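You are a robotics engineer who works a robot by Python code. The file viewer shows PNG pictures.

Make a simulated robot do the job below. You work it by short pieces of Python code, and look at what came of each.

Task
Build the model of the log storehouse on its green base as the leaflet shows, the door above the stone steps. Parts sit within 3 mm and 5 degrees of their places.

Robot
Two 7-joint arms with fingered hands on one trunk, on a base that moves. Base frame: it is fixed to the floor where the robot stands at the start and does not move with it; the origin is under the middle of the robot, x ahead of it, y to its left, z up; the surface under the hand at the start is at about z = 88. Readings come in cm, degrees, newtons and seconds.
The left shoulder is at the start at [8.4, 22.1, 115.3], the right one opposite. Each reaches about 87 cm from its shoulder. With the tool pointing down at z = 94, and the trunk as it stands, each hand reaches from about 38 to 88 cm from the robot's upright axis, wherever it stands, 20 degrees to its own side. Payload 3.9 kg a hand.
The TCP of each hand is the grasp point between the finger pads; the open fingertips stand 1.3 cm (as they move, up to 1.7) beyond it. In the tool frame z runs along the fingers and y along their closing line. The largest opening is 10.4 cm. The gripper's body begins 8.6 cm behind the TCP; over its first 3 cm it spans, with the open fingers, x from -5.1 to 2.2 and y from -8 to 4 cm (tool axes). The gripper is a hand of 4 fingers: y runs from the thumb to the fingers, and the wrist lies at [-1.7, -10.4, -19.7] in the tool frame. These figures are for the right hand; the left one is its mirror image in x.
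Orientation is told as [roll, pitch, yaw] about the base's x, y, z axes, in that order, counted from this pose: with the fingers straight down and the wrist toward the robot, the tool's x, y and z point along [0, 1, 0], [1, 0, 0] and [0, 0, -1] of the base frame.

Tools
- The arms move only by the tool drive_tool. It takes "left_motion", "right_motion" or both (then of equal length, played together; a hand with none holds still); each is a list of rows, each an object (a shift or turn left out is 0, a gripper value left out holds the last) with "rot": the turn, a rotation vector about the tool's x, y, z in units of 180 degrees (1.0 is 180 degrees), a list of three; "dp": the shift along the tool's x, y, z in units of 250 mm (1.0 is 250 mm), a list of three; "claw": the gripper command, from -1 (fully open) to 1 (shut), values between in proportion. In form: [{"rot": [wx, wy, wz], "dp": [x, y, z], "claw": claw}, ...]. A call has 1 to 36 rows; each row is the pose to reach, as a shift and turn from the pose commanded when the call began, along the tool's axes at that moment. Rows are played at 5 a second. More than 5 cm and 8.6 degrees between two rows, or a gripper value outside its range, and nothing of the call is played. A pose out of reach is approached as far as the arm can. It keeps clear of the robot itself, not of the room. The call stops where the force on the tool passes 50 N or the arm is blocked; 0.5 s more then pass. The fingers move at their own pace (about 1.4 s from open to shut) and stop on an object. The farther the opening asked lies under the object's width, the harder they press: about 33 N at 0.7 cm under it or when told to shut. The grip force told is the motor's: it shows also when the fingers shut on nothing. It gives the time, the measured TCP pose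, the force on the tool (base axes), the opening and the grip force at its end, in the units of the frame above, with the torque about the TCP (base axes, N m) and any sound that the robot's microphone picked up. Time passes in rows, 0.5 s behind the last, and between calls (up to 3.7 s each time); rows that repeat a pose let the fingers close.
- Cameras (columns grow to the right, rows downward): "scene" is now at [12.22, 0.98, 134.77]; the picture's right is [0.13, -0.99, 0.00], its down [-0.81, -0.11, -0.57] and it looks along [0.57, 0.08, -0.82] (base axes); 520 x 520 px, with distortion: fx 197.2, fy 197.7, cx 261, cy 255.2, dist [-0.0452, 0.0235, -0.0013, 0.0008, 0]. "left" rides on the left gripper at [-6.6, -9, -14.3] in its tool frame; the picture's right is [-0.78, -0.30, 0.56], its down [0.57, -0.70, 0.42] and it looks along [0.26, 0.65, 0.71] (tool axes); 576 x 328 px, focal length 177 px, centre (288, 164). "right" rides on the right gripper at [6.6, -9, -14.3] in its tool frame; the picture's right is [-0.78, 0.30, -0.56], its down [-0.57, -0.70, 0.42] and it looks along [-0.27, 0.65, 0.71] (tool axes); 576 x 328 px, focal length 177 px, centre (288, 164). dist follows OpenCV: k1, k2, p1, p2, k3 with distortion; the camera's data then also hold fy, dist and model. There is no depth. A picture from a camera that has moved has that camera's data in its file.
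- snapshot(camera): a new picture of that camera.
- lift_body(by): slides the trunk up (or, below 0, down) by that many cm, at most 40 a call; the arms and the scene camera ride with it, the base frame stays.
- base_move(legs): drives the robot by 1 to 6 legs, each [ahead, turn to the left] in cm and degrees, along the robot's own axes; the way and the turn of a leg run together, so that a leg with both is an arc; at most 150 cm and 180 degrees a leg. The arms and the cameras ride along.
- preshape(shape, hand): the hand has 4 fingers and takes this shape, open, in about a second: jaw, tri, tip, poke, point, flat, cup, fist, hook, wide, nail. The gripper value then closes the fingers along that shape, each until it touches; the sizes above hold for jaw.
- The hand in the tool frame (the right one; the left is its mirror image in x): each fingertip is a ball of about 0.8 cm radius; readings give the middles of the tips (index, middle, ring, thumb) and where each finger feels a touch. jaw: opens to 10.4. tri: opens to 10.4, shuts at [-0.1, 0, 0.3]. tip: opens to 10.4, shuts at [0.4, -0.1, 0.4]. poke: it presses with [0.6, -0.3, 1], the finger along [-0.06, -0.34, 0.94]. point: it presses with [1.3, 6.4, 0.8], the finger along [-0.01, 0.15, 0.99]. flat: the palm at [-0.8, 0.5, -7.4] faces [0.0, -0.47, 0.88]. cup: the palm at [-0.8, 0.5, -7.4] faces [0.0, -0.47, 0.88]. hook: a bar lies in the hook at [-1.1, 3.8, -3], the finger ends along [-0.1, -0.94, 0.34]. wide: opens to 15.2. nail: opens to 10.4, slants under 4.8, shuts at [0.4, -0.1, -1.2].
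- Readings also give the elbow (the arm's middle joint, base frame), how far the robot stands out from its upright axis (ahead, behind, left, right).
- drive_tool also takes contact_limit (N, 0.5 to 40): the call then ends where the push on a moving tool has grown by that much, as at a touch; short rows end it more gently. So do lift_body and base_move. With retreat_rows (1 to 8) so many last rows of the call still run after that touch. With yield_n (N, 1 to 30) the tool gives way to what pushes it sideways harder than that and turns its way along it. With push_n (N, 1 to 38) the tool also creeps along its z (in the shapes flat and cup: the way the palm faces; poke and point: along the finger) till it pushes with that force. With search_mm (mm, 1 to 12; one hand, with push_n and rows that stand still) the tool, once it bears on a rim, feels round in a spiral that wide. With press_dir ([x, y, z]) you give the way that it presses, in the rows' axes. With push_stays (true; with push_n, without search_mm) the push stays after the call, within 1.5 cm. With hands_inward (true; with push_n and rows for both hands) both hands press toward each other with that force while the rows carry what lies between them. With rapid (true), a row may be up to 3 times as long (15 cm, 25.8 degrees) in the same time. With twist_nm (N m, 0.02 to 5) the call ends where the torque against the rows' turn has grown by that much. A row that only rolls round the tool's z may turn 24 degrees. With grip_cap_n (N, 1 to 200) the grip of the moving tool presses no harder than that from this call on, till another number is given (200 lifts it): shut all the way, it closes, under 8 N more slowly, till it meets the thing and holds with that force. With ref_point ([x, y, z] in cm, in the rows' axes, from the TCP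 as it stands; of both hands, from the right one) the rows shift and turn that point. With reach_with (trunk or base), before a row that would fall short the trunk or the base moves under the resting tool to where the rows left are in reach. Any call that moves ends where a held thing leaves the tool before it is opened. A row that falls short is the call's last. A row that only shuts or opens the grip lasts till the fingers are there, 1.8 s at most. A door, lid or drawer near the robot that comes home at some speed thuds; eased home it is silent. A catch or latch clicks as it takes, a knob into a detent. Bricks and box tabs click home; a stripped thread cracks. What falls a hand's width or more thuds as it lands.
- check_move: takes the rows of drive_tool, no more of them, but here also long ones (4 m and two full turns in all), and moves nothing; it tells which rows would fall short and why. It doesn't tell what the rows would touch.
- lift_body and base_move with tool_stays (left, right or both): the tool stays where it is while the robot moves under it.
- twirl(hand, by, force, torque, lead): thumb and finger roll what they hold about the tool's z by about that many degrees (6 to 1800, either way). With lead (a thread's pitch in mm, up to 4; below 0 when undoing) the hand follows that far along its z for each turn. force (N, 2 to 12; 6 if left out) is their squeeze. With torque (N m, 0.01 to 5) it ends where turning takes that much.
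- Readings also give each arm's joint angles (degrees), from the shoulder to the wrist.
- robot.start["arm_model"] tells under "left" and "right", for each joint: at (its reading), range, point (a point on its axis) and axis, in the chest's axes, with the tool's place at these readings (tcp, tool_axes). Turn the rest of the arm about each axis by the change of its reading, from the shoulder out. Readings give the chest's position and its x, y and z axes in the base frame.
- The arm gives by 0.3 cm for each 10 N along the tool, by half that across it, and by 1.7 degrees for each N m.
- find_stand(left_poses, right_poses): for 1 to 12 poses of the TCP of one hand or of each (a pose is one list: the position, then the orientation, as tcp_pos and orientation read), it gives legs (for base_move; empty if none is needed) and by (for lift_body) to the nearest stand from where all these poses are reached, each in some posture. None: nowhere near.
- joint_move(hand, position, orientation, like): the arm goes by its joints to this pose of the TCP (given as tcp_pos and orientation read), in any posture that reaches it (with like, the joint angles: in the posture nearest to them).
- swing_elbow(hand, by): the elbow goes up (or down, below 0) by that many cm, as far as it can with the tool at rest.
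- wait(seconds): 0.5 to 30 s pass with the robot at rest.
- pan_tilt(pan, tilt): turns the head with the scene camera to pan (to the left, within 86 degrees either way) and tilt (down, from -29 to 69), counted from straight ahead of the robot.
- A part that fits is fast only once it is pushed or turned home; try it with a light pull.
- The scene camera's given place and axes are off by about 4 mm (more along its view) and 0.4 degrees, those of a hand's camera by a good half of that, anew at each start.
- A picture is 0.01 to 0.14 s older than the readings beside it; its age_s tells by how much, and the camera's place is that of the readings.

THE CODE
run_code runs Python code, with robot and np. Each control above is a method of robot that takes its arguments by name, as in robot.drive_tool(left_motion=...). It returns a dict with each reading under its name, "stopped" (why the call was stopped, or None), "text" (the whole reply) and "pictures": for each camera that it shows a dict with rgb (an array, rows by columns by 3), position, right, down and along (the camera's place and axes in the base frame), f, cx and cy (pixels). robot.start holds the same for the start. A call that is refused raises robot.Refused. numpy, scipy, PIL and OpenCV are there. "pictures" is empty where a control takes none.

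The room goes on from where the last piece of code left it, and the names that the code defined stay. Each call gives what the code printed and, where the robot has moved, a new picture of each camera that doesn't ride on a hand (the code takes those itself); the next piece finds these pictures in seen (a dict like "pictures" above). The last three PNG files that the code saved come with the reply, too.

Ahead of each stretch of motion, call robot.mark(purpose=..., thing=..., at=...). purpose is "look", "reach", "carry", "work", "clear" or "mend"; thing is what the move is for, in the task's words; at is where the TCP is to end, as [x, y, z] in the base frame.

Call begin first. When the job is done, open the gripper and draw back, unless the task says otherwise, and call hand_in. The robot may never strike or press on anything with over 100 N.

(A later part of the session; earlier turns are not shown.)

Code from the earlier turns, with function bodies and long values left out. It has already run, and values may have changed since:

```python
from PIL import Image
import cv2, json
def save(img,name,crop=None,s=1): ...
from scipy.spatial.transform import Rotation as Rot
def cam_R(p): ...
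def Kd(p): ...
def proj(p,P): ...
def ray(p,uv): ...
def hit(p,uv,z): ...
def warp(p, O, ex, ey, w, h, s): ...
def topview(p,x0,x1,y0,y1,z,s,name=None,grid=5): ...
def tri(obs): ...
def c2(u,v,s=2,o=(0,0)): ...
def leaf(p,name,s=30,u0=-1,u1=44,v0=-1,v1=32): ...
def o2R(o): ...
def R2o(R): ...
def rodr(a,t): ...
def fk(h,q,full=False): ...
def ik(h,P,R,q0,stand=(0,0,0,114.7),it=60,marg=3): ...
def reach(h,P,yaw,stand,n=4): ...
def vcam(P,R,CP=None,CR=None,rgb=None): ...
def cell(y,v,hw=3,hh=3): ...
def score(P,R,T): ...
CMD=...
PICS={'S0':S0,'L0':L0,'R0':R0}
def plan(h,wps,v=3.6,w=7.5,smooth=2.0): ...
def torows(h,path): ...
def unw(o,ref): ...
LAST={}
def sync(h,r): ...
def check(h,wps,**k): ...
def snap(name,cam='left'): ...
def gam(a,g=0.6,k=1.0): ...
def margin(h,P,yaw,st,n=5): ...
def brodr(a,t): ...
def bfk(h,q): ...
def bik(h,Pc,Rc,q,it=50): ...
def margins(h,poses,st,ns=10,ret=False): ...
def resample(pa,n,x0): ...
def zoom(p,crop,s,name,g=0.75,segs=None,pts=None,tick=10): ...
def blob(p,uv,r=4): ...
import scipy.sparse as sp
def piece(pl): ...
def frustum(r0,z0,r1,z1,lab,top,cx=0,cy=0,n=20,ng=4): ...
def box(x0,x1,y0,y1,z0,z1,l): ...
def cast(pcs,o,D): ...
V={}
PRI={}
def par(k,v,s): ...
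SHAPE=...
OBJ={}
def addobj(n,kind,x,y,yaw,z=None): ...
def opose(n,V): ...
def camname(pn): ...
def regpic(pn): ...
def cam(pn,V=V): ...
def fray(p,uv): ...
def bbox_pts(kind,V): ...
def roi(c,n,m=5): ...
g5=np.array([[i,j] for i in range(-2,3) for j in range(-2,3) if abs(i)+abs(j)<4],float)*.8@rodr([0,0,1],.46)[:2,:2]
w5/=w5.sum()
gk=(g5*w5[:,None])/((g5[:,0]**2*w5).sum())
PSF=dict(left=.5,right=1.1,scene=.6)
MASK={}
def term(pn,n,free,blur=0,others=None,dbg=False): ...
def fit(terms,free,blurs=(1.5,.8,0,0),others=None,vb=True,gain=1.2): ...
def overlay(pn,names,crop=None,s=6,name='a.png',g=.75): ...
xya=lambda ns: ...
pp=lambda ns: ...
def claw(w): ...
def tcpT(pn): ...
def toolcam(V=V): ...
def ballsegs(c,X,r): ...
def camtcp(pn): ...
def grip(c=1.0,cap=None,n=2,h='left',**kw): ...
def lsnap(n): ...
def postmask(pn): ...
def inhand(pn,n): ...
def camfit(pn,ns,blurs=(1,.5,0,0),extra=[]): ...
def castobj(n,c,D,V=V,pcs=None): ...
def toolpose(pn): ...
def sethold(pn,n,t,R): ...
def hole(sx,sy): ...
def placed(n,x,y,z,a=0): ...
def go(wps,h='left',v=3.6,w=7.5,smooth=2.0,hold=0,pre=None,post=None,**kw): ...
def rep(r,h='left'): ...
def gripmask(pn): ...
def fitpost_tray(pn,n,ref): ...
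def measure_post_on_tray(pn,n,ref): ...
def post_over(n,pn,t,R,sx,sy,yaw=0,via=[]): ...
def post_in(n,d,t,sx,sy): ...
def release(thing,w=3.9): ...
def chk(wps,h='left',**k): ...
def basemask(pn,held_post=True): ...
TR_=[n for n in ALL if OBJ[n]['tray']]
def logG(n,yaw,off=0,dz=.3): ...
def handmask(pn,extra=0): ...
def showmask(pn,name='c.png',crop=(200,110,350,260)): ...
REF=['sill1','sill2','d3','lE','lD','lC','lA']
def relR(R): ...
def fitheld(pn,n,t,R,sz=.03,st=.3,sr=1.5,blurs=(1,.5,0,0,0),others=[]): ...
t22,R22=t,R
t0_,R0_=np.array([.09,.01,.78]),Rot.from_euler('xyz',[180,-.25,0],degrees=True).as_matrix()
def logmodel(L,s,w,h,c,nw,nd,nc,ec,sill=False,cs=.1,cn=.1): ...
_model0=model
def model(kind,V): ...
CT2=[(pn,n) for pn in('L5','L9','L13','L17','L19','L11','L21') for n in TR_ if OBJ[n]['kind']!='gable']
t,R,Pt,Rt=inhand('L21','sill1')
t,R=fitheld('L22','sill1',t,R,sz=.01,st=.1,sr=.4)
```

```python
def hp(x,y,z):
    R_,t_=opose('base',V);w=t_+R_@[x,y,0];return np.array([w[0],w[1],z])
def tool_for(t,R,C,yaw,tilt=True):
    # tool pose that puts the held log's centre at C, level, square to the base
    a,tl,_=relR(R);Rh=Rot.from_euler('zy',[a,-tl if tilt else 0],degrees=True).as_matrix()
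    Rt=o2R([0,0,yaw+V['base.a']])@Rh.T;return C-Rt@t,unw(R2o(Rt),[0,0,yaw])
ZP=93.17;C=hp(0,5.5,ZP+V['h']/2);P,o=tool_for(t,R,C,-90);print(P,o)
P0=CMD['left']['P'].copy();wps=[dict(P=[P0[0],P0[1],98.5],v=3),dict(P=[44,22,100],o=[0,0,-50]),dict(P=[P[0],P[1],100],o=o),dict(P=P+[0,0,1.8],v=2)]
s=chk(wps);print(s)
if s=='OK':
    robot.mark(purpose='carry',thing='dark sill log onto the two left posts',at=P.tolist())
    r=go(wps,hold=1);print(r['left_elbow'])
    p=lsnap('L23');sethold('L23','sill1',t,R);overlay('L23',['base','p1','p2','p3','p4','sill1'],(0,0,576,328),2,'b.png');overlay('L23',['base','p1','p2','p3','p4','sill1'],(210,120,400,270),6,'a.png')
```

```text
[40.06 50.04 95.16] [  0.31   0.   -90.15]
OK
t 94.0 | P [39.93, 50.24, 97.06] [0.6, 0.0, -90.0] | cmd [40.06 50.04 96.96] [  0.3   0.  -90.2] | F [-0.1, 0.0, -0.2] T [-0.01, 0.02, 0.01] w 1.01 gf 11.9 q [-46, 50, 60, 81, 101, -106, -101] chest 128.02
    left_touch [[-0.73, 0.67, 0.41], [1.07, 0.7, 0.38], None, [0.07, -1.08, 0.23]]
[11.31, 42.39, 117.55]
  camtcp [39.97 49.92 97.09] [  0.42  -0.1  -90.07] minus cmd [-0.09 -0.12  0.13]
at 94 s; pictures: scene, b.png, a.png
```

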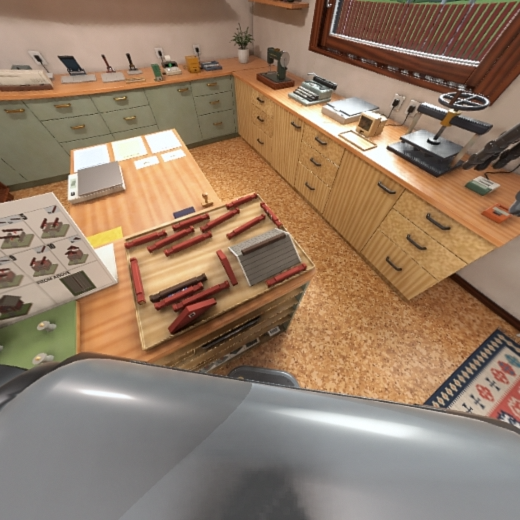

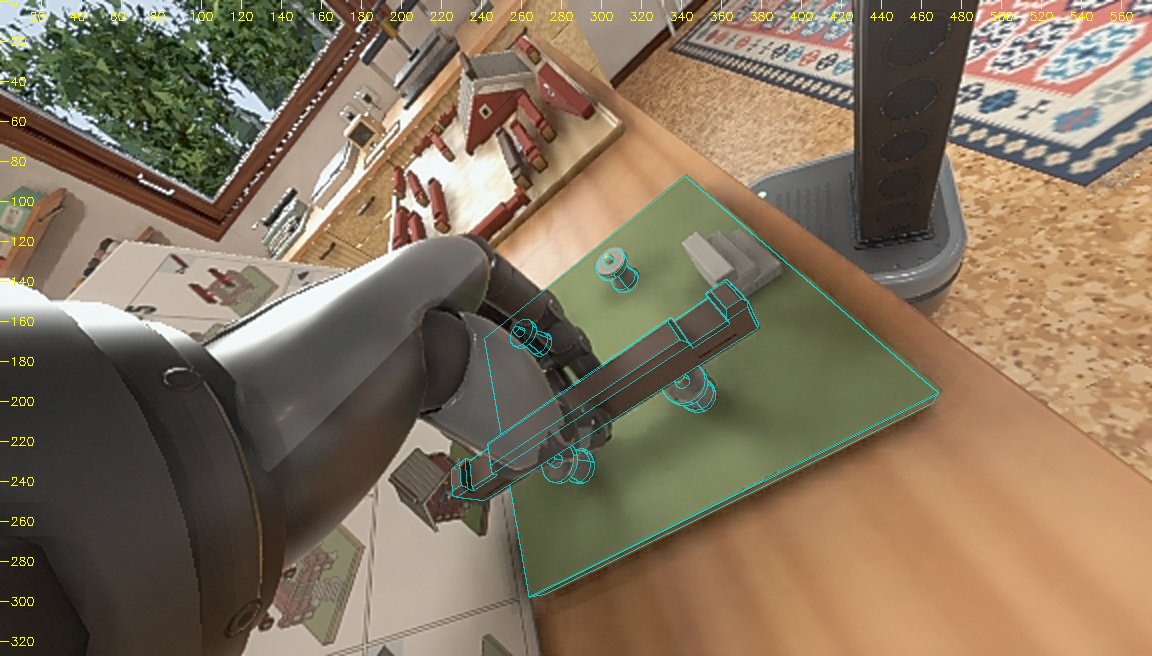

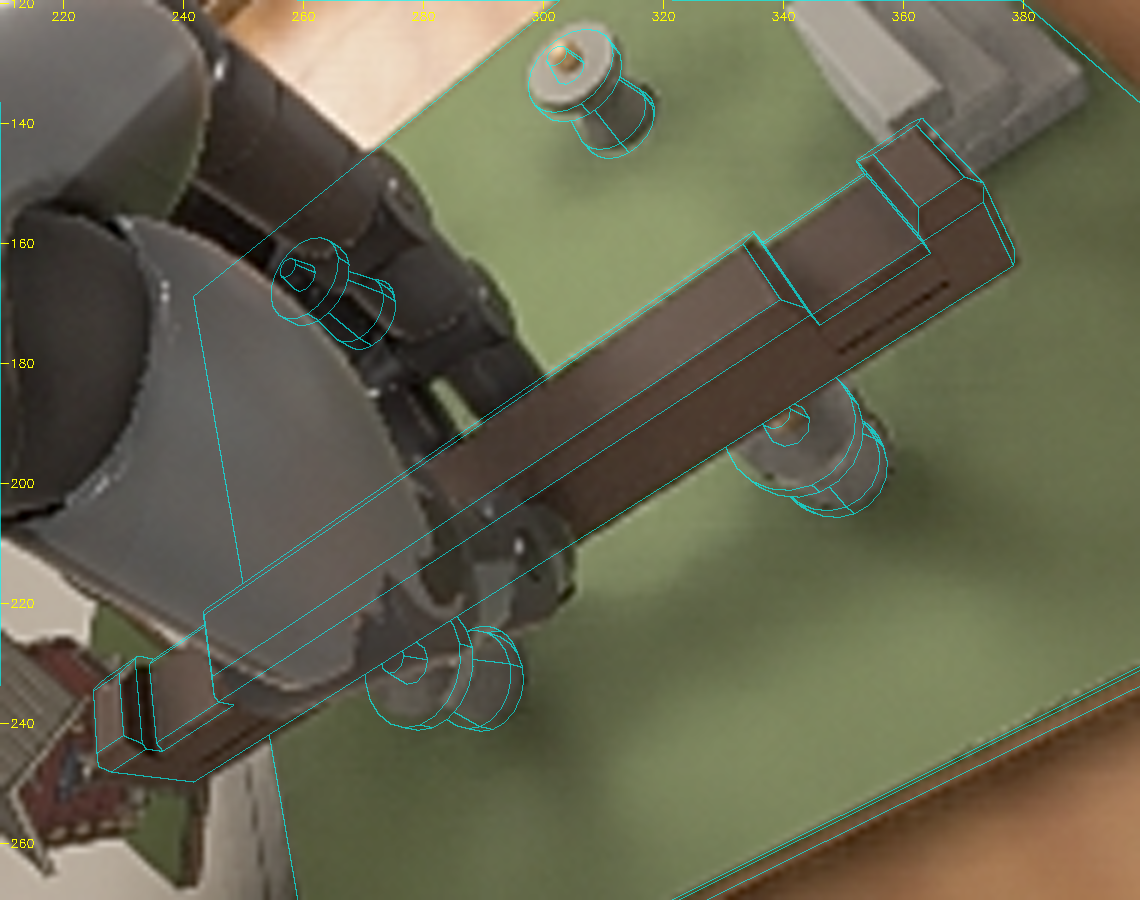

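```python
def opose(n,V):
    o=OBJ[n];z=V[n+'.z']
    if o['tray']: z+=V['zt']+{'post':V['pH'],'gable':0,'roof':0}.get(o['kind'],V['h']/2)
    R=Rot.from_euler('xyz',[V[n+'.r'],V[n+'.p'],V[n+'.a']],degrees=True).as_matrix();t=np.array([V[n+'.x'],V[n+'.y'],z])
    if o.get('onbase'):
        Rb,tb=opose('base',V);return Rb@R,tb+Rb@t
    return R,t
HOUSE=[];MASKB={}
def placed(n,x,y,z,a=0,s=(.04,.04,.1,.5,.3,.3)):
    OBJ[n].update(off=False,tray=False,onbase=True)
    for k,v,s_ in zip('xyzrpa',(x,y,z,0,0,a),s):par(n+'.'+k,v,s_)
    if n not in HOUSE:HOUSE.append(n)
for n,sx,sy in(('p1',1,1),('p2',1,-1),('p3',-1,1),('p4',-1,-1)):placed(n,4.5*sx,5.5*sy,2.65)
_model1=model
def model(kind,V):
    if kind=='base':return [box(-V['bf'],V['br'],-V['bw'],V['bw'],-0.6,0,1),box(-V['bf'],V['br'],-V['bw'],V['bw'],-V['bt'],-0.6,7)]
    return _model1(kind,V)
par('bt',2.0,.4);SHAPE['base']=SHAPE['base']+['bt']
def term(pn,n,free,blur=0,others=None,dbg=False):
    c=cam(pn);b=roi(c,n,5+int(2*blur))
    if b is None:return None
    kind=OBJ[n]['kind'];img=c['rgb'].astype(np.float32)
    if blur:img=cv2.GaussianBlur(img,(0,0),blur)
    sg=np.hypot(PSF[camname(pn)],blur);img=img[b[1]:b[3],b[0]:b[2]];H,W=img.shape[:2]
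    yy,xx=np.mgrid[b[1]:b[3],b[0]:b[2]];uv=np.c_[xx.ravel(),yy.ravel()].astype(float);D=fray(c,uv)
    T,Lb=castobj(n,c,D);Lb=Lb.reshape(H,W);own=Lb>0
    if own.sum()<15:return None
    mk=MASKB.get(pn,MASK.get(pn)) if kind=='base' else MASK.get(pn);mk=np.zeros((H,W),bool) if mk is None else mk[b[1]:b[3],b[0]:b[2]]>0
    ker=lambda r:cv2.getStructuringElement(cv2.MORPH_ELLIPSE,(2*r+1,2*r+1));dil=lambda a,r:cv2.dilate(a.astype(np.uint8),ker(r))>0
    r1=int(np.ceil(1.6*sg+.3));oth=np.zeros(H*W,bool);front=np.zeros(H*W,bool);nb=[];near=np.nonzero(dil(own,r1+4).ravel())[0]
    for m in ([] if kind=='base' else OBJ if others is None else others):
        if m==n or (others is None and OBJ[m].get('off')) or OBJ[m]['kind']=='base':continue
        b2=roi(c,m,2)
        if b2 is None or b2[0]>=b[2] or b2[2]<=b[0] or b2[1]>=b[3] or b2[3]<=b[1]:continue
        T2,_=castobj(m,c,D[near]);h2=np.isfinite(T2)
        if h2.any(): oth[near[h2]]=True;front[near[h2&(T2<T[near])]]=True;nb.append(m)
    oth=oth.reshape(H,W);mk=dil(mk,r1);vis=own&~front.reshape(H,W)
    if (vis&~mk).sum()<15:return None
    pure=(~dil(own|oth,r1)&~mk&dil(own,r1+4)).astype(np.float32)
    nc=lambda s:(cv2.GaussianBlur(img*pure[...,None],(0,0),s),cv2.GaussianBlur(pure,(0,0),s)[...,None])
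    a1,b1=nc(1.2+blur);a2,b2=nc(5+blur);bg=(a1+.01*a2+1e-6*img)/(b1+.01*b2+1e-6)
    L8=Lb.astype(np.uint8);edge=cv2.dilate(L8,ker(1))!=cv2.erode(L8,ker(1))
    sel=dil(edge,r1)&~mk&dil(vis,r1+1);idx=np.nonzero(sel.ravel())[0]
    if len(idx)<30:return None
    wt0=1.
    if len(idx)>2500:wt0=len(idx)/2500;idx=np.sort(np.random.default_rng(1).choice(idx,2500,replace=False))
    M=len(g5);Ds=fray(c,(uv[idx][:,None]+g5*sg).reshape(-1,2));T,Lb=castobj(n,c,Ds)
    To=np.full(len(Ds),np.inf,np.float32);Lo=np.zeros(len(Ds),np.int32)
    for k,m in enumerate(nb):
        T2,L2=castobj(m,c,Ds);bb=T2<To;To[bb]=T2[bb];Lo[bb]=L2[bb]+40*(k+1)
    LL=np.where(To<T,Lo,Lb).reshape(-1,M);N=len(idx);I=img.reshape(-1,3)[idx];B=bg.reshape(-1,3)[idx];nl_=40*(len(nb)+1)
    C=sp.coo_matrix((np.tile(w5,N),(np.repeat(np.arange(N),M),LL.ravel())),shape=(N,nl_)).toarray();y=I-C[:,:1]*B;A=C[:,1:];us=A.sum(0)>0;A=A[:,us]
    mean=np.median(img[vis],0);wt=np.ones(N)
    for _ in range(3):
        Aw=A*wt[:,None];cl=mean+np.linalg.solve(Aw.T@A+.15*np.eye(A.shape[1]),Aw.T@(y-A.sum(1,keepdims=True)*mean));res=y-A@cl
        e=np.linalg.norm(res,axis=1);sc=max(14,2*np.median(e));wt=1/(1+(e/sc)**2)
    col=np.tile(mean,(nl_,1));col[1:][us]=cl
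    def synth(LL): return np.where((LL==0)[...,None],B[:,None],col[LL])
    S=synth(LL);G=np.einsum('nmc,mk->nck',S,gk)/sg
    Tm=np.where(To<T,np.inf,T).reshape(-1,M);km=Tm.argmin(1);tm=Tm[np.arange(N),km];has=np.isfinite(tm)&~(To.reshape(-1,M).min(1)<tm)
    if not has.any():return None
    X=c['position']+Ds.reshape(N,M,3)[np.arange(N),km]*np.where(has,tm,20)[:,None];R,t=opose(n,V);Xo=(X-t)@R;u0=proj(c,X)
    keys=[];J=[];cn=camname(pn)
    for k in free:
        pre=k.split('.')[0]
        if k in SHAPE[kind]:
            dl=.25*sg*np.median(tm[has])/c['f']*2;V2=dict(V);o=[]
            for s_ in(1,-1):
                V2[k]=V[k]+s_*dl;T2,L2=castobj(n,c,Ds,V2);o.append(np.einsum('nmc,m->nc',synth(np.where(To<T2,Lo,L2).reshape(-1,M)),w5))
            J.append((o[0]-o[1])/(2*dl));keys.append(k)
        elif pre in(n,pn,cn) or (OBJ[n]['tray'] and k=='zt') or (OBJ[n].get('onbase') and pre=='base'):
            V2=dict(V);V2[k]+=.01;R2,t2=opose(n,V2);du=(proj(cam(pn,V2) if pre in(pn,cn) else c,Xo@R2.T+t2)-u0)/.01
            J.append(-np.einsum('nck,nk->nc',G,du)*has[:,None]);keys.append(k)
    sw=np.sqrt(wt*wt0)[:,None]/(40.*max(1,sg/.5)**.5)*(.5 if kind=='base' else 1)
    Jm=np.stack([(j*sw).ravel() for j in J],1) if J else np.zeros((3*N,0));r=(res*sw).ravel()
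    return keys,Jm.T@Jm,Jm.T@r,float(np.sqrt((wt*e*e).sum()/wt.sum()))
def basemask2(pn,objs):
    m=MASK[pn].copy();c=cam(pn);R_,t_=opose('base',V)
    def hull(X):
        X=X[(X-c['position'])@c['along']>2]
        if len(X)>3:cv2.fillConvexPoly(m,cv2.convexHull(np.clip(proj(c,X),-3000,3000).round().astype(np.int32)),1)
    X=t_+np.array([[V['br'],y,0] for y in np.linspace(-10.3,10.3,30)])@R_.T;ok=(X-c['position'])@c['along']>3
    if ok.sum()>1:cv2.polylines(m,[proj(c,X[ok]).round().astype(np.int32)],False,1,9)
    hull(t_+np.array([[x,y,z] for x,z in((-12.6,0),(-12.6,1.2),(-10.2,3.4),(-8.8,3.4),(-8.8,0)) for y in(-2.2,2.2)])@R_.T)
    for n in objs:Ro,to=opose(n,V);hull(bbox_pts(OBJ[n]['kind'],V)@Ro.T+to)
    MASKB[pn]=m
def measure(pn,n,t,R,refs=None,freeobj=[],**kw):
    regpic(pn);handmask(pn);sethold(pn,n,t,R);basemask2(pn,HOUSE+[n]);refs=HOUSE[-6:] if refs is None else refs
    for bl in((1,.5),(0,0)):
        sethold(pn,n,t,R)
        fit([(pn,m) for m in ['base']+refs],pp([pn])+freeobj,blurs=bl,vb=False,gain=1.4,others=HOUSE+[n])
    print('camcorr',np.array([V[k] for k in pp([pn])]))
    return fitheld(pn,n,t,R,others=HOUSE,blurs=(.5,0,0,0),**kw)
t1,R1=measure('L23','sill1',t,R,sz=.01,st=.15,sr=.3,freeobj=['bt'])
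def delta(pn,t,R,C,yaw):
    Pt,Rt=toolpose(pn);P,o=tool_for(t,R,C,yaw);do=o-unw(R2o(Rt),o);d=P-Pt;print('delta',d,'dori',do);return d,do
d,do=delta('L23',t1,R1,C,-90);print(V['bt'])
overlay('L23',['base','p1','p2','p3','p4','sill1'],(210,120,400,270),6,'a.png');
```

```text
camcorr [-0.02  0.05  0.05 -0.06 -0.01  0.03]
L23 in hand [ 0.15 -0.19  0.82] yaw/tilt/roll [-0.31  0.33  1.25] tool [40.05 49.92 97.05] [  0.47  -0.05 -90.06]
delta [-0.01  0.03 -1.89] dori [-0.14  0.05 -0.43]
1.9994523574061782
at 94 s; pictures: a.png
```

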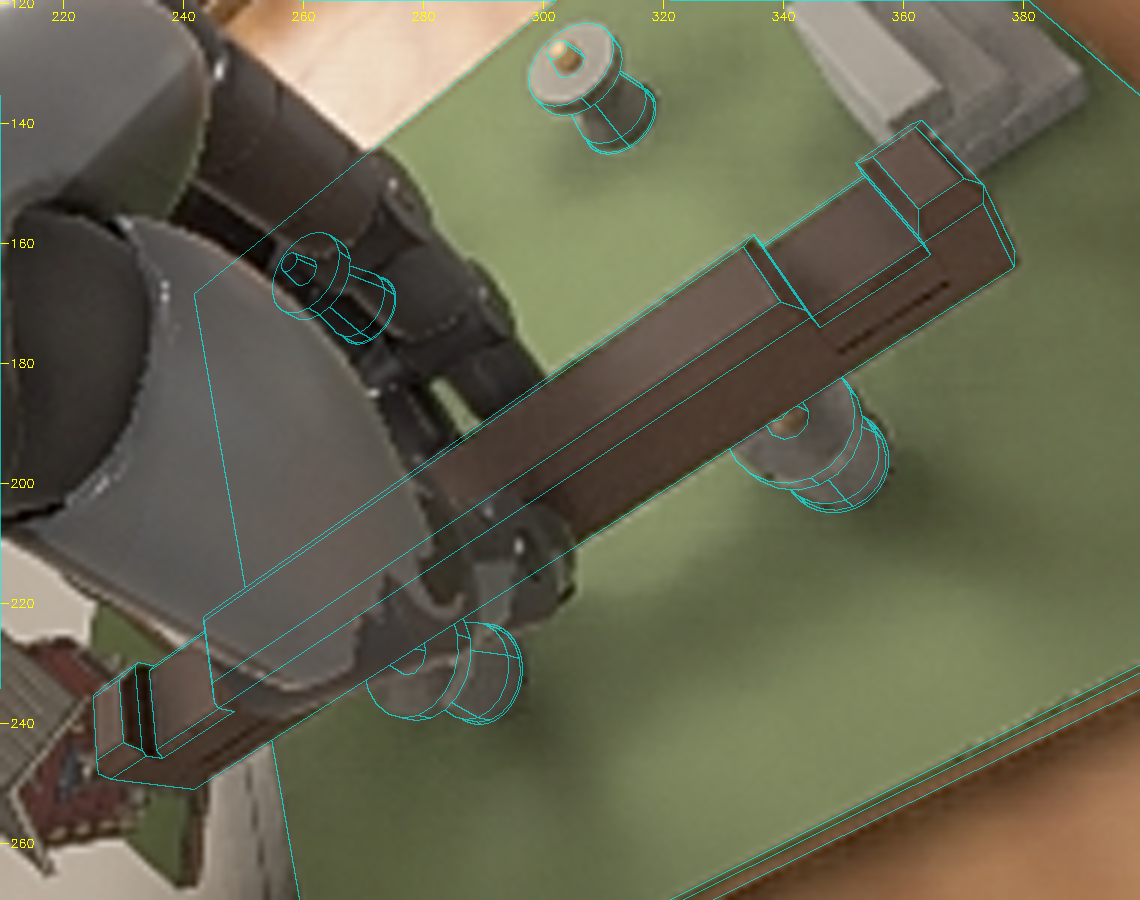

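```python
def ends(pn,n,s=11,g=.55,others=[]):
    c=cam(pn);R_,t_=opose(n,V);L=V['Ls'] if OBJ[n]['kind'] in('short','gable') else V['Ll'];out=[]
    uvs=proj(c,t_+np.outer([1,-1],R_[:,0])*(L/2-1.6));uvs=uvs[np.argsort(uvs[:,0])]
    for uv in uvs:
        u,v=uv.round().astype(int);cr=(u-28,v-22,u+28,v+22)
        out.append(np.vstack([overlay(pn,[n]+others,cr,s,None,g),zoom(c,cr,s,None,g,tick=0)]))
    return np.hstack(out)
Image.fromarray(ends('L23','sill1')).save('a.png')
sethold('L22','sill1',t,R);Image.fromarray(ends('L22','sill1')).save('b.png')
```

```text
at 94 s; pictures: a.png, b.png
```

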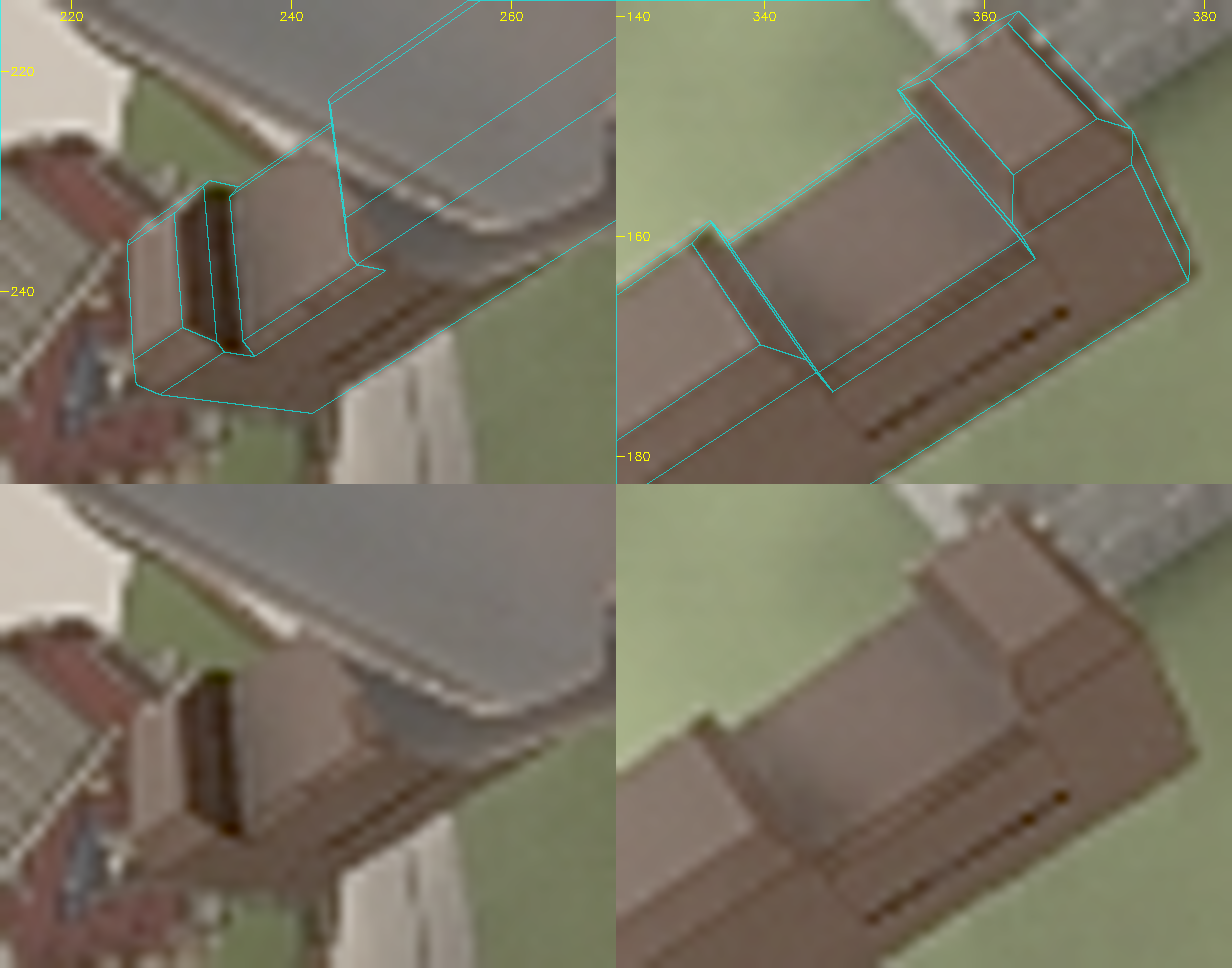

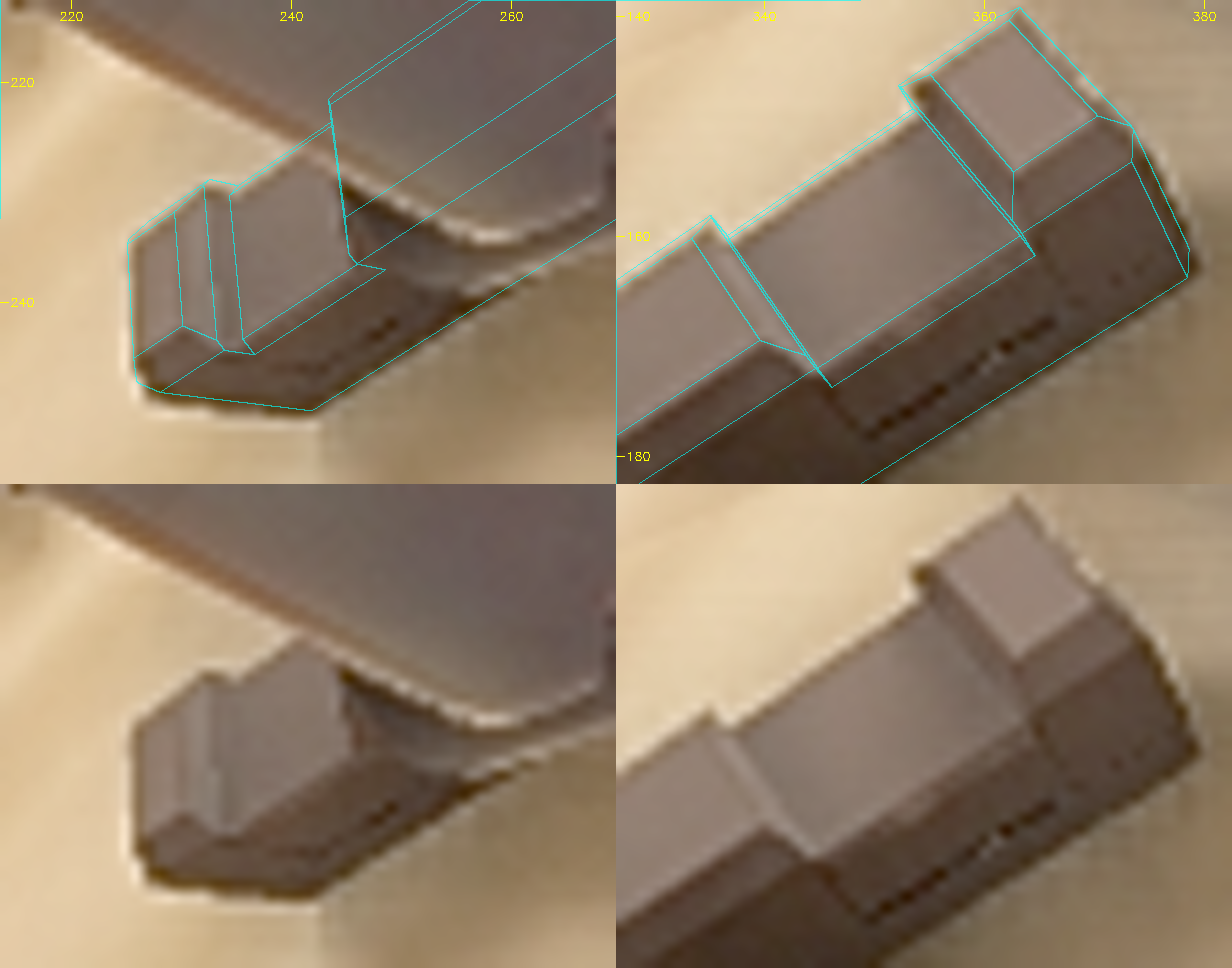

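```python
def lower(d,do,extra=.3,slow_from=.85,lim=3,v=.12):
    Ps=CMD['left']['P']+d;o=CMD['left']['o']+do
    r=go([dict(P=Ps+[0,0,slow_from+.35],o=o,v=.5,w=.5),dict(P=Ps+[0,0,slow_from],v=.35),dict(P=Ps+[0,0,-extra],v=v)],smooth=1,contact_limit=lim)
    print('height above seat',round(CMD['left']['P'][2]-Ps[2],2));return Ps
Ps=lower(d+[0,.02,0],do*[1,1,.75])
p=lsnap('L24');t2,R2=measure('L24','sill1',t1,R1,sz=.03,st=.5,sr=.5)
def local(n):
    Rb,tb=opose('base',V);R_,t_=opose(n,V);e=Rot.from_matrix(Rb.T@R_).as_euler('xyz',degrees=True);print(n,'on base',Rb.T@(t_-tb),'rpy',e);return Rb.T@(t_-tb),e
local('sill1');overlay('L24',['base','p1','p2','p3','p4','sill1'],(210,120,400,270),6,'a.png');
```

```text
t 96.8 | P [39.95, 50.21, 95.16] [0.5, 0.0, -90.5] | cmd [40.05 50.09 95.16] [  0.2   0.1 -90.5] | F [-0.6, -0.2, 1.2] T [-0.04, 0.01, -0.01] w 0.97 gf 12.3 q [-44, 50, 58, 79, 100, -105, -103] chest 128.01
   STOP: stopped in row 12 (left hand): the force on the tool changed by as much as was asked; the commanded pose now lies on the row's line, as far along as the tool got
    left_touch [[-0.78, 0.78, 0.42], [1.11, 0.7, 0.31], None, [-0.11, -1.09, 0.34]]
height above seat 0.08
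  camtcp [39.87 49.99 95.22] [  0.32  -0.03 -90.48] minus cmd [-0.18 -0.1   0.06]
camcorr [-0.06  0.02  0.08 -0.02 -0.06  0.01]
L24 in hand [ 0.11 -0.2   0.85] yaw/tilt/roll [-1.85  0.32  1.3 ] tool [39.97 49.93 95.2 ] [  0.38  -0.04 -90.45]
sill1 on base [-0.1   5.48  3.84] rpy [ 1.25 -0.05  1.58]
at 97 s; pictures: scene, a.png
```

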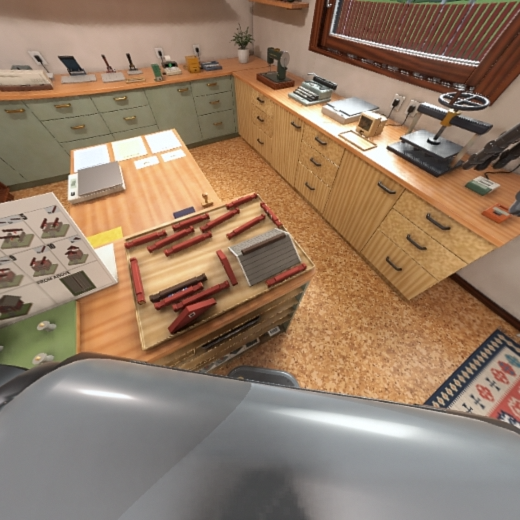

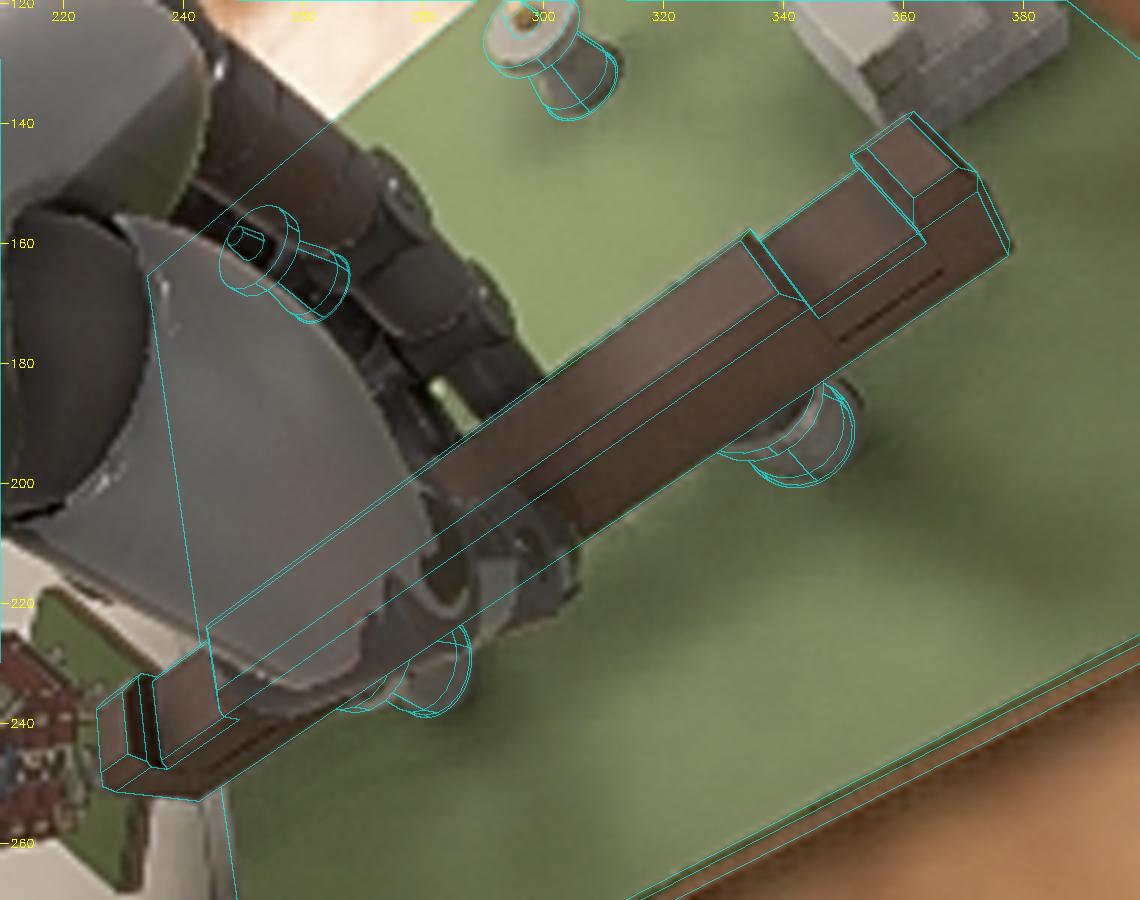

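```python
print(LAST['r']['left_fingertips'])
lt,e=local('sill1');placed('sill1',lt[0],lt[1],lt[2],e[2],s=(.3,.3,.03,.5,.2,2))
r=release('dark sill log',3.3)
p=lsnap('L25');regpic('L25')
for k in range(6):V['L25.%d'%k]=V['L24.%d'%k]
def check_placed(pn,n,extra=[],refs=None,blurs=(1,.5,0,0,0)):
    regpic(pn);handmask(pn);basemask2(pn,HOUSE)
    refs=HOUSE[-6:] if refs is None else refs
    fit([(pn,m) for m in ['base']+refs],pp([pn])+[n+'.'+k for k in 'xyzrpa']+extra,blurs=blurs,vb=False,gain=1.4,others=HOUSE)
    for m in [n]+sorted(set(k.split('.')[0] for k in extra)):local(m)
check_placed('L25','sill1',xya(['p1','p3','p4']))
overlay('L25',['base']+HOUSE,(210,110,400,270),6,'a.png');zoom(p,(250,150,370,250),10,'b.png',g=.5);
```

```text
[[-0.82, 1.32, 0.51], [1.16, 1.26, 0.35], [3.02, -0.49, -6.45], [-0.17, -1.7, 0.32]]
sill1 on base [-0.1   5.48  3.84] rpy [ 1.25 -0.05  1.58]
t 98.5 | P [39.98, 50.21, 95.12] [0.5, 0.0, -90.5] | cmd [40.05 50.09 95.16] [  0.2   0.1 -90.5] | F [0.0, 0.12, 0.28] T [0.02, -0.01, 0.02] w 3.43 gf 0.0 q [-44, 50, 58, 79, 100, -105, -103] chest 128.01
  camtcp [39.91 50.   95.18] [  0.33  -0.02 -90.47] minus cmd [-0.15 -0.09  0.02]
sill1 on base [-0.09  5.51  3.84] rpy [ 0.38 -0.    1.33]
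p1 on base [4.5  5.5  2.65] rpy [0. 0. 0.]
p3 on base [-4.52  5.49  2.65] rpy [0. 0. 0.]
p4 on base [-4.58 -5.53  2.65] rpy [0. 0. 0.]
at 98 s; pictures: scene, a.png, b.png
```

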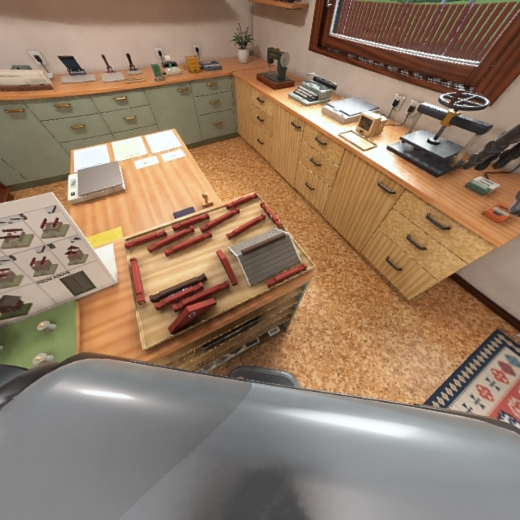

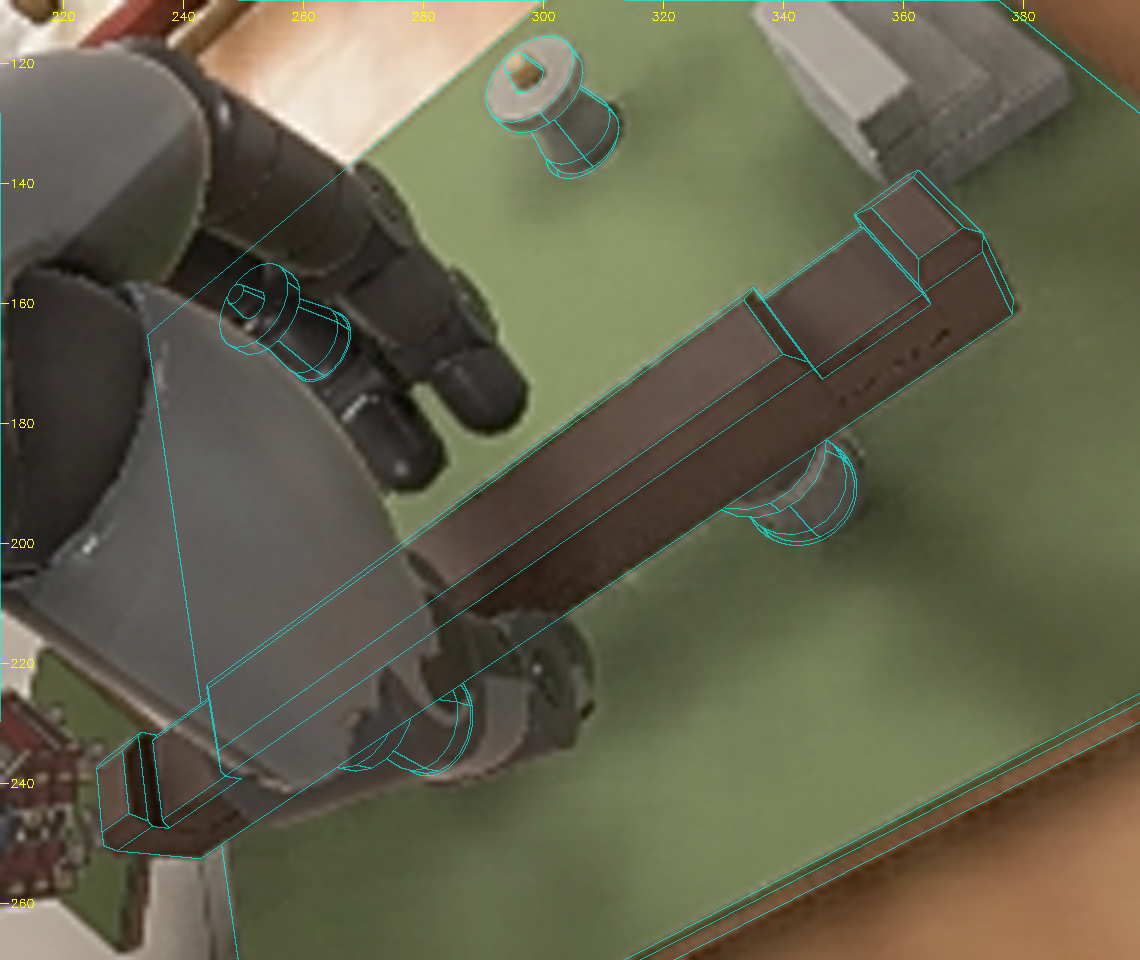

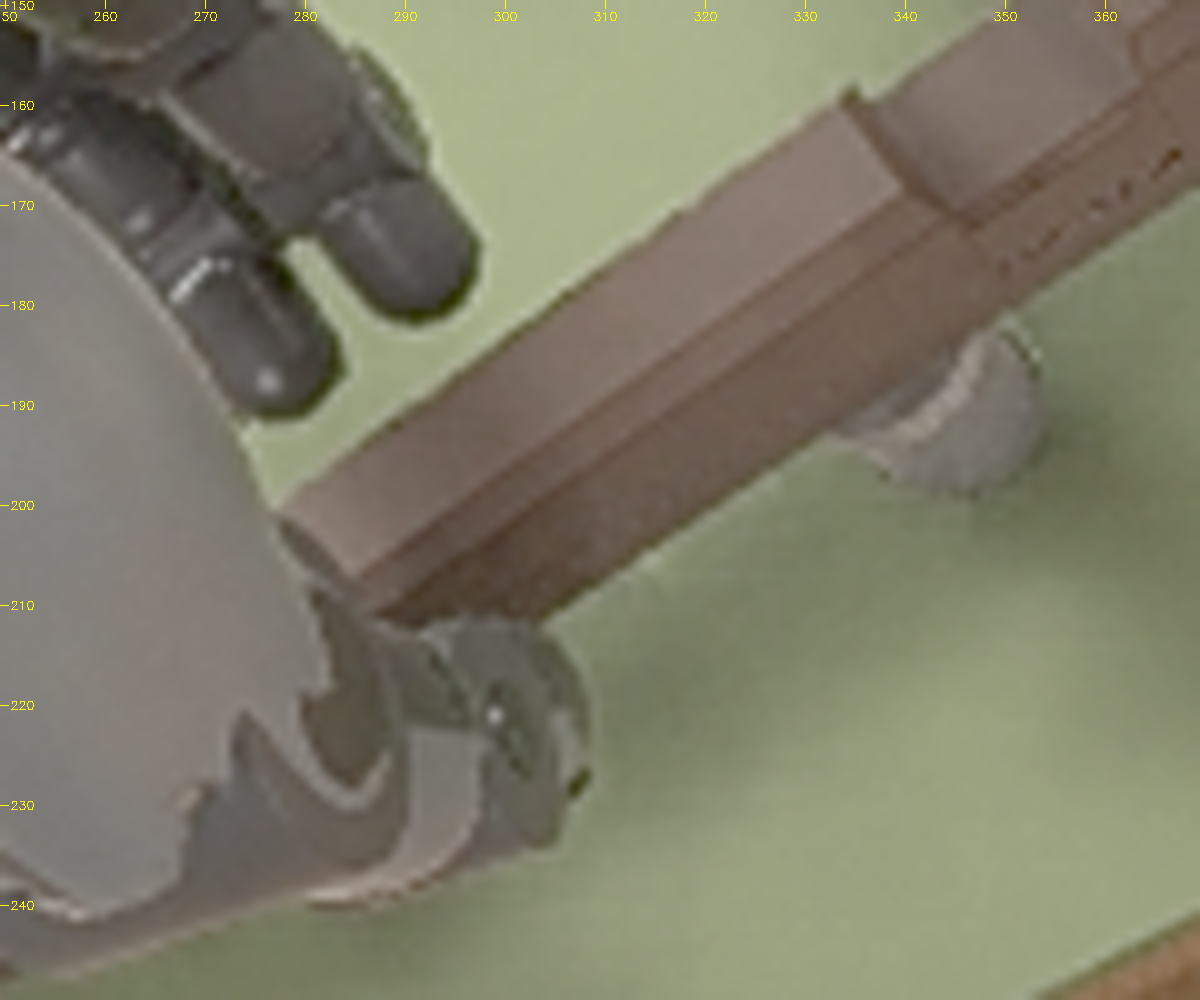

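```python
TR_.remove('sill1')
print(opose('sill2',V)[1],V['sill2.a'],opose('d3',V)[1],V['d3.a'])
G,yaw=logG('sill2',0,off=-7.75);print(G,yaw)
P0=CMD['left']['P'].copy();wps=[dict(P=[P0[0],P0[1],100.5],v=3),dict(P=[46,22,100.5],o=[0,0,-50]),dict(P=[43,3,99],o=[0,0,-12]),dict(P=[G[0],G[1],97],o=[0,0,yaw],c=claw(3.0)),dict(P=G+[0,-.1,2.6],v=2)]
print(chk(wps+[dict(P=G),dict(P=G+[3,0,0]),dict(P=G+[3,7.8,0])]))
```

```text
[40.31  3.99 89.89] 88.97789100247914 [37.36  4.68 89.89] 90.81405826836772
[40.12 -3.88 90.54] -1.02210899752086
25 rows: row 13, 14, 15, 16, 17, 18, 19, 20, 21, 22, 23 (row 13: joint 1, 4 at its end (1 is at the shoulder); short by 2.0 cm and 4.0 degrees; another posture of the arm reaches the last pose; with reach_with the robot looks for a place f
at 98 s; pictures: scene
```

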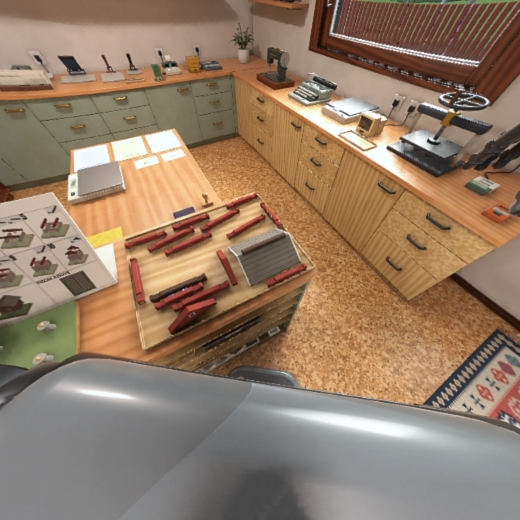

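```python
ST=lambda z:(-6.82,0.95,-35.95,z)
ps=[[40.1,-3.9,90.6,0,0,0],[40.1,-3.9,96,0,0,0],[43.2,4,90.6,0,0,0],[43.2,4,98,0,0,-10],[46,18,99,0,0,-50],[40.2,39.1,95,0,0,-90],[40.2,39.1,100,0,0,-90],[68.1,-31.3,90.6,0,0,3],[68.1,-31.3,98,0,0,3],[33.2,44.7,96.4,0,0,180],[33.2,44.7,101,0,0,180],[33.2,44.7,99,0,0,0],[47.2,44.7,97,0,0,0]]
for z in(124,128,132,136,140):
    m,q=margins('left',ps,ST(z),20,True);print(z,m.round(0),q[:,3].round(0))
for via in ([dict(P=[49,22,100],o=[0,0,-50]),dict(P=[48,0,97],o=[0,0,-12]),dict(P=[G[0],G[1],95],o=[0,0,yaw])],[dict(P=[46,22,100],o=[0,0,-70]),dict(P=[45,2,96.5],o=[0,0,-40]),dict(P=[G[0],G[1],94.5],o=[0,0,yaw])]):
    print(chk([dict(P=[P0[0],P0[1],100.5],v=3)]+via+[dict(P=G),dict(P=G+[3,0,0]),dict(P=G+[3,7.8,0])]))
```

```text
124 [ 7. -1.  5. -1. 22. 17. 15. 27. 44. 26. 27. 31. 24.] [137. 131. 139. 144. 122.  86.  88.  29.  46.  95.  97. 113. 120.]
128 [16.  9. 11. -1. 19. 18. 16. -1. 36. 24. 26. 24. 27.] [128. 135. 133. 142. 120. 104.  86.   9.  38.  92.  95. 112. 117.]
132 [21. 14. 17.  5. 19. 21. 18. -1. 24. 23. 25. 31. 30.] [123. 130. 127. 139. 118. 101. 105.  27.  26.  89.  93. 107. 114.]
136 [28. 19. 24. 10. 17. 23. 20. -1. -1. 23. 24. 15. 34.] [116. 125. 120. 134. 116.  96. 102.  28.  11.  85.  90. 125. 110.]
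140 [34. 25. 30. 16. 18. 26. 23. -1. -1. 23. 23. 22. 36.] [110. 119. 114. 128. 126.  91.  98.   8.  25.  80.  85. 104. 105.]
OK
OK
at 98 s; pictures: scene
```

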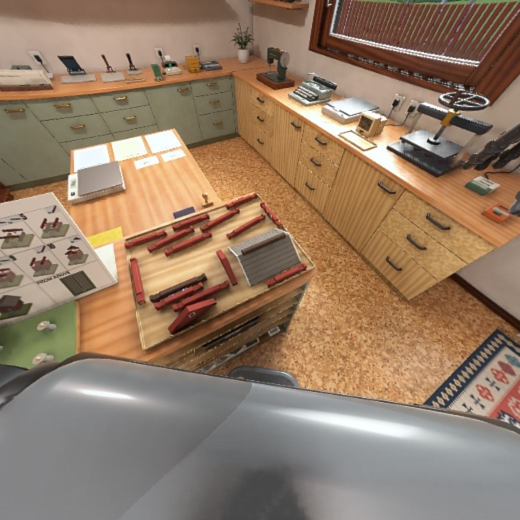

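```python
robot.mark(purpose='reach',thing='second dark sill log (its free end)',at=G.tolist())
r=go([dict(P=[P0[0],P0[1],100.5],v=3),dict(P=[46,22,100],o=[0,0,-70]),dict(P=[45,2,96.5],o=[0,0,-40],c=claw(3.0)),dict(P=[G[0],G[1]-.1,95],o=[0,0,yaw]),dict(P=G+[0,-.1,2.4],v=2)],hold=1);print(r['left_elbow'],r['left_fingertips'])
p=lsnap('L26');regpic('L26')
fit([('L26',n) for n in('sill2','d3','lF','lE','lC')],pp(['L26']),blurs=(1,.5,0,0),vb=False,gain=1.4,others=TR_)
fit([(pn,n) for pn in('L26','L21') for n in('sill2','d3','lF')],xya(['sill2','d3','lF']),blurs=(0,0),vb=False,gain=1.4,others=TR_)
Pt,Rt=toolpose('L26');print(Pt,R2o(Rt));tips=Pt+np.array(r['left_fingertips'])@Rt.T;print(tips)
for n,L in(('sill2',9),('d3',7.5)):R_,t_=opose(n,V);print(n,'right end',t_-R_[:,0]*L)
overlay('L26',['sill2','d3','lF'],(230,150,400,300),7,'a.png');
```

```text
t 103.8 | P [40.17, -3.82, 93.08] [-0.2, -0.2, -1.0] | cmd [40.12 -3.98 92.94] [ 0.  0. -1.] | F [0.6, -0.5, 0.2] T [0.02, -0.01, -0.01] w 3.19 gf 0.0 q [-15, 24, -29, 134, -20, -93, 64] chest 128.04
[13.77, 26.93, 101.24] [[-0.84, 2.3, 0.39], [1.14, 2.35, 0.4], [2.98, -0.73, -5.31], [0.07, -2.43, 0.27]]
  camtcp [40.21 -3.95 93.1 ] [-0.17 -0.23 -0.92] minus cmd [0.09 0.02 0.16]
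[40.17 -4.   93.11] [-0.13 -0.12 -0.9 ]
[[42.46 -4.88 92.73]
 [42.54 -2.9  92.71]
 [39.48 -1.   98.41]
 [37.74 -3.9  92.84]]
sill2 right end [40.17 -5.   89.89]
d3 right end [37.47 -2.82 89.89]
at 104 s; pictures: scene, a.png
```

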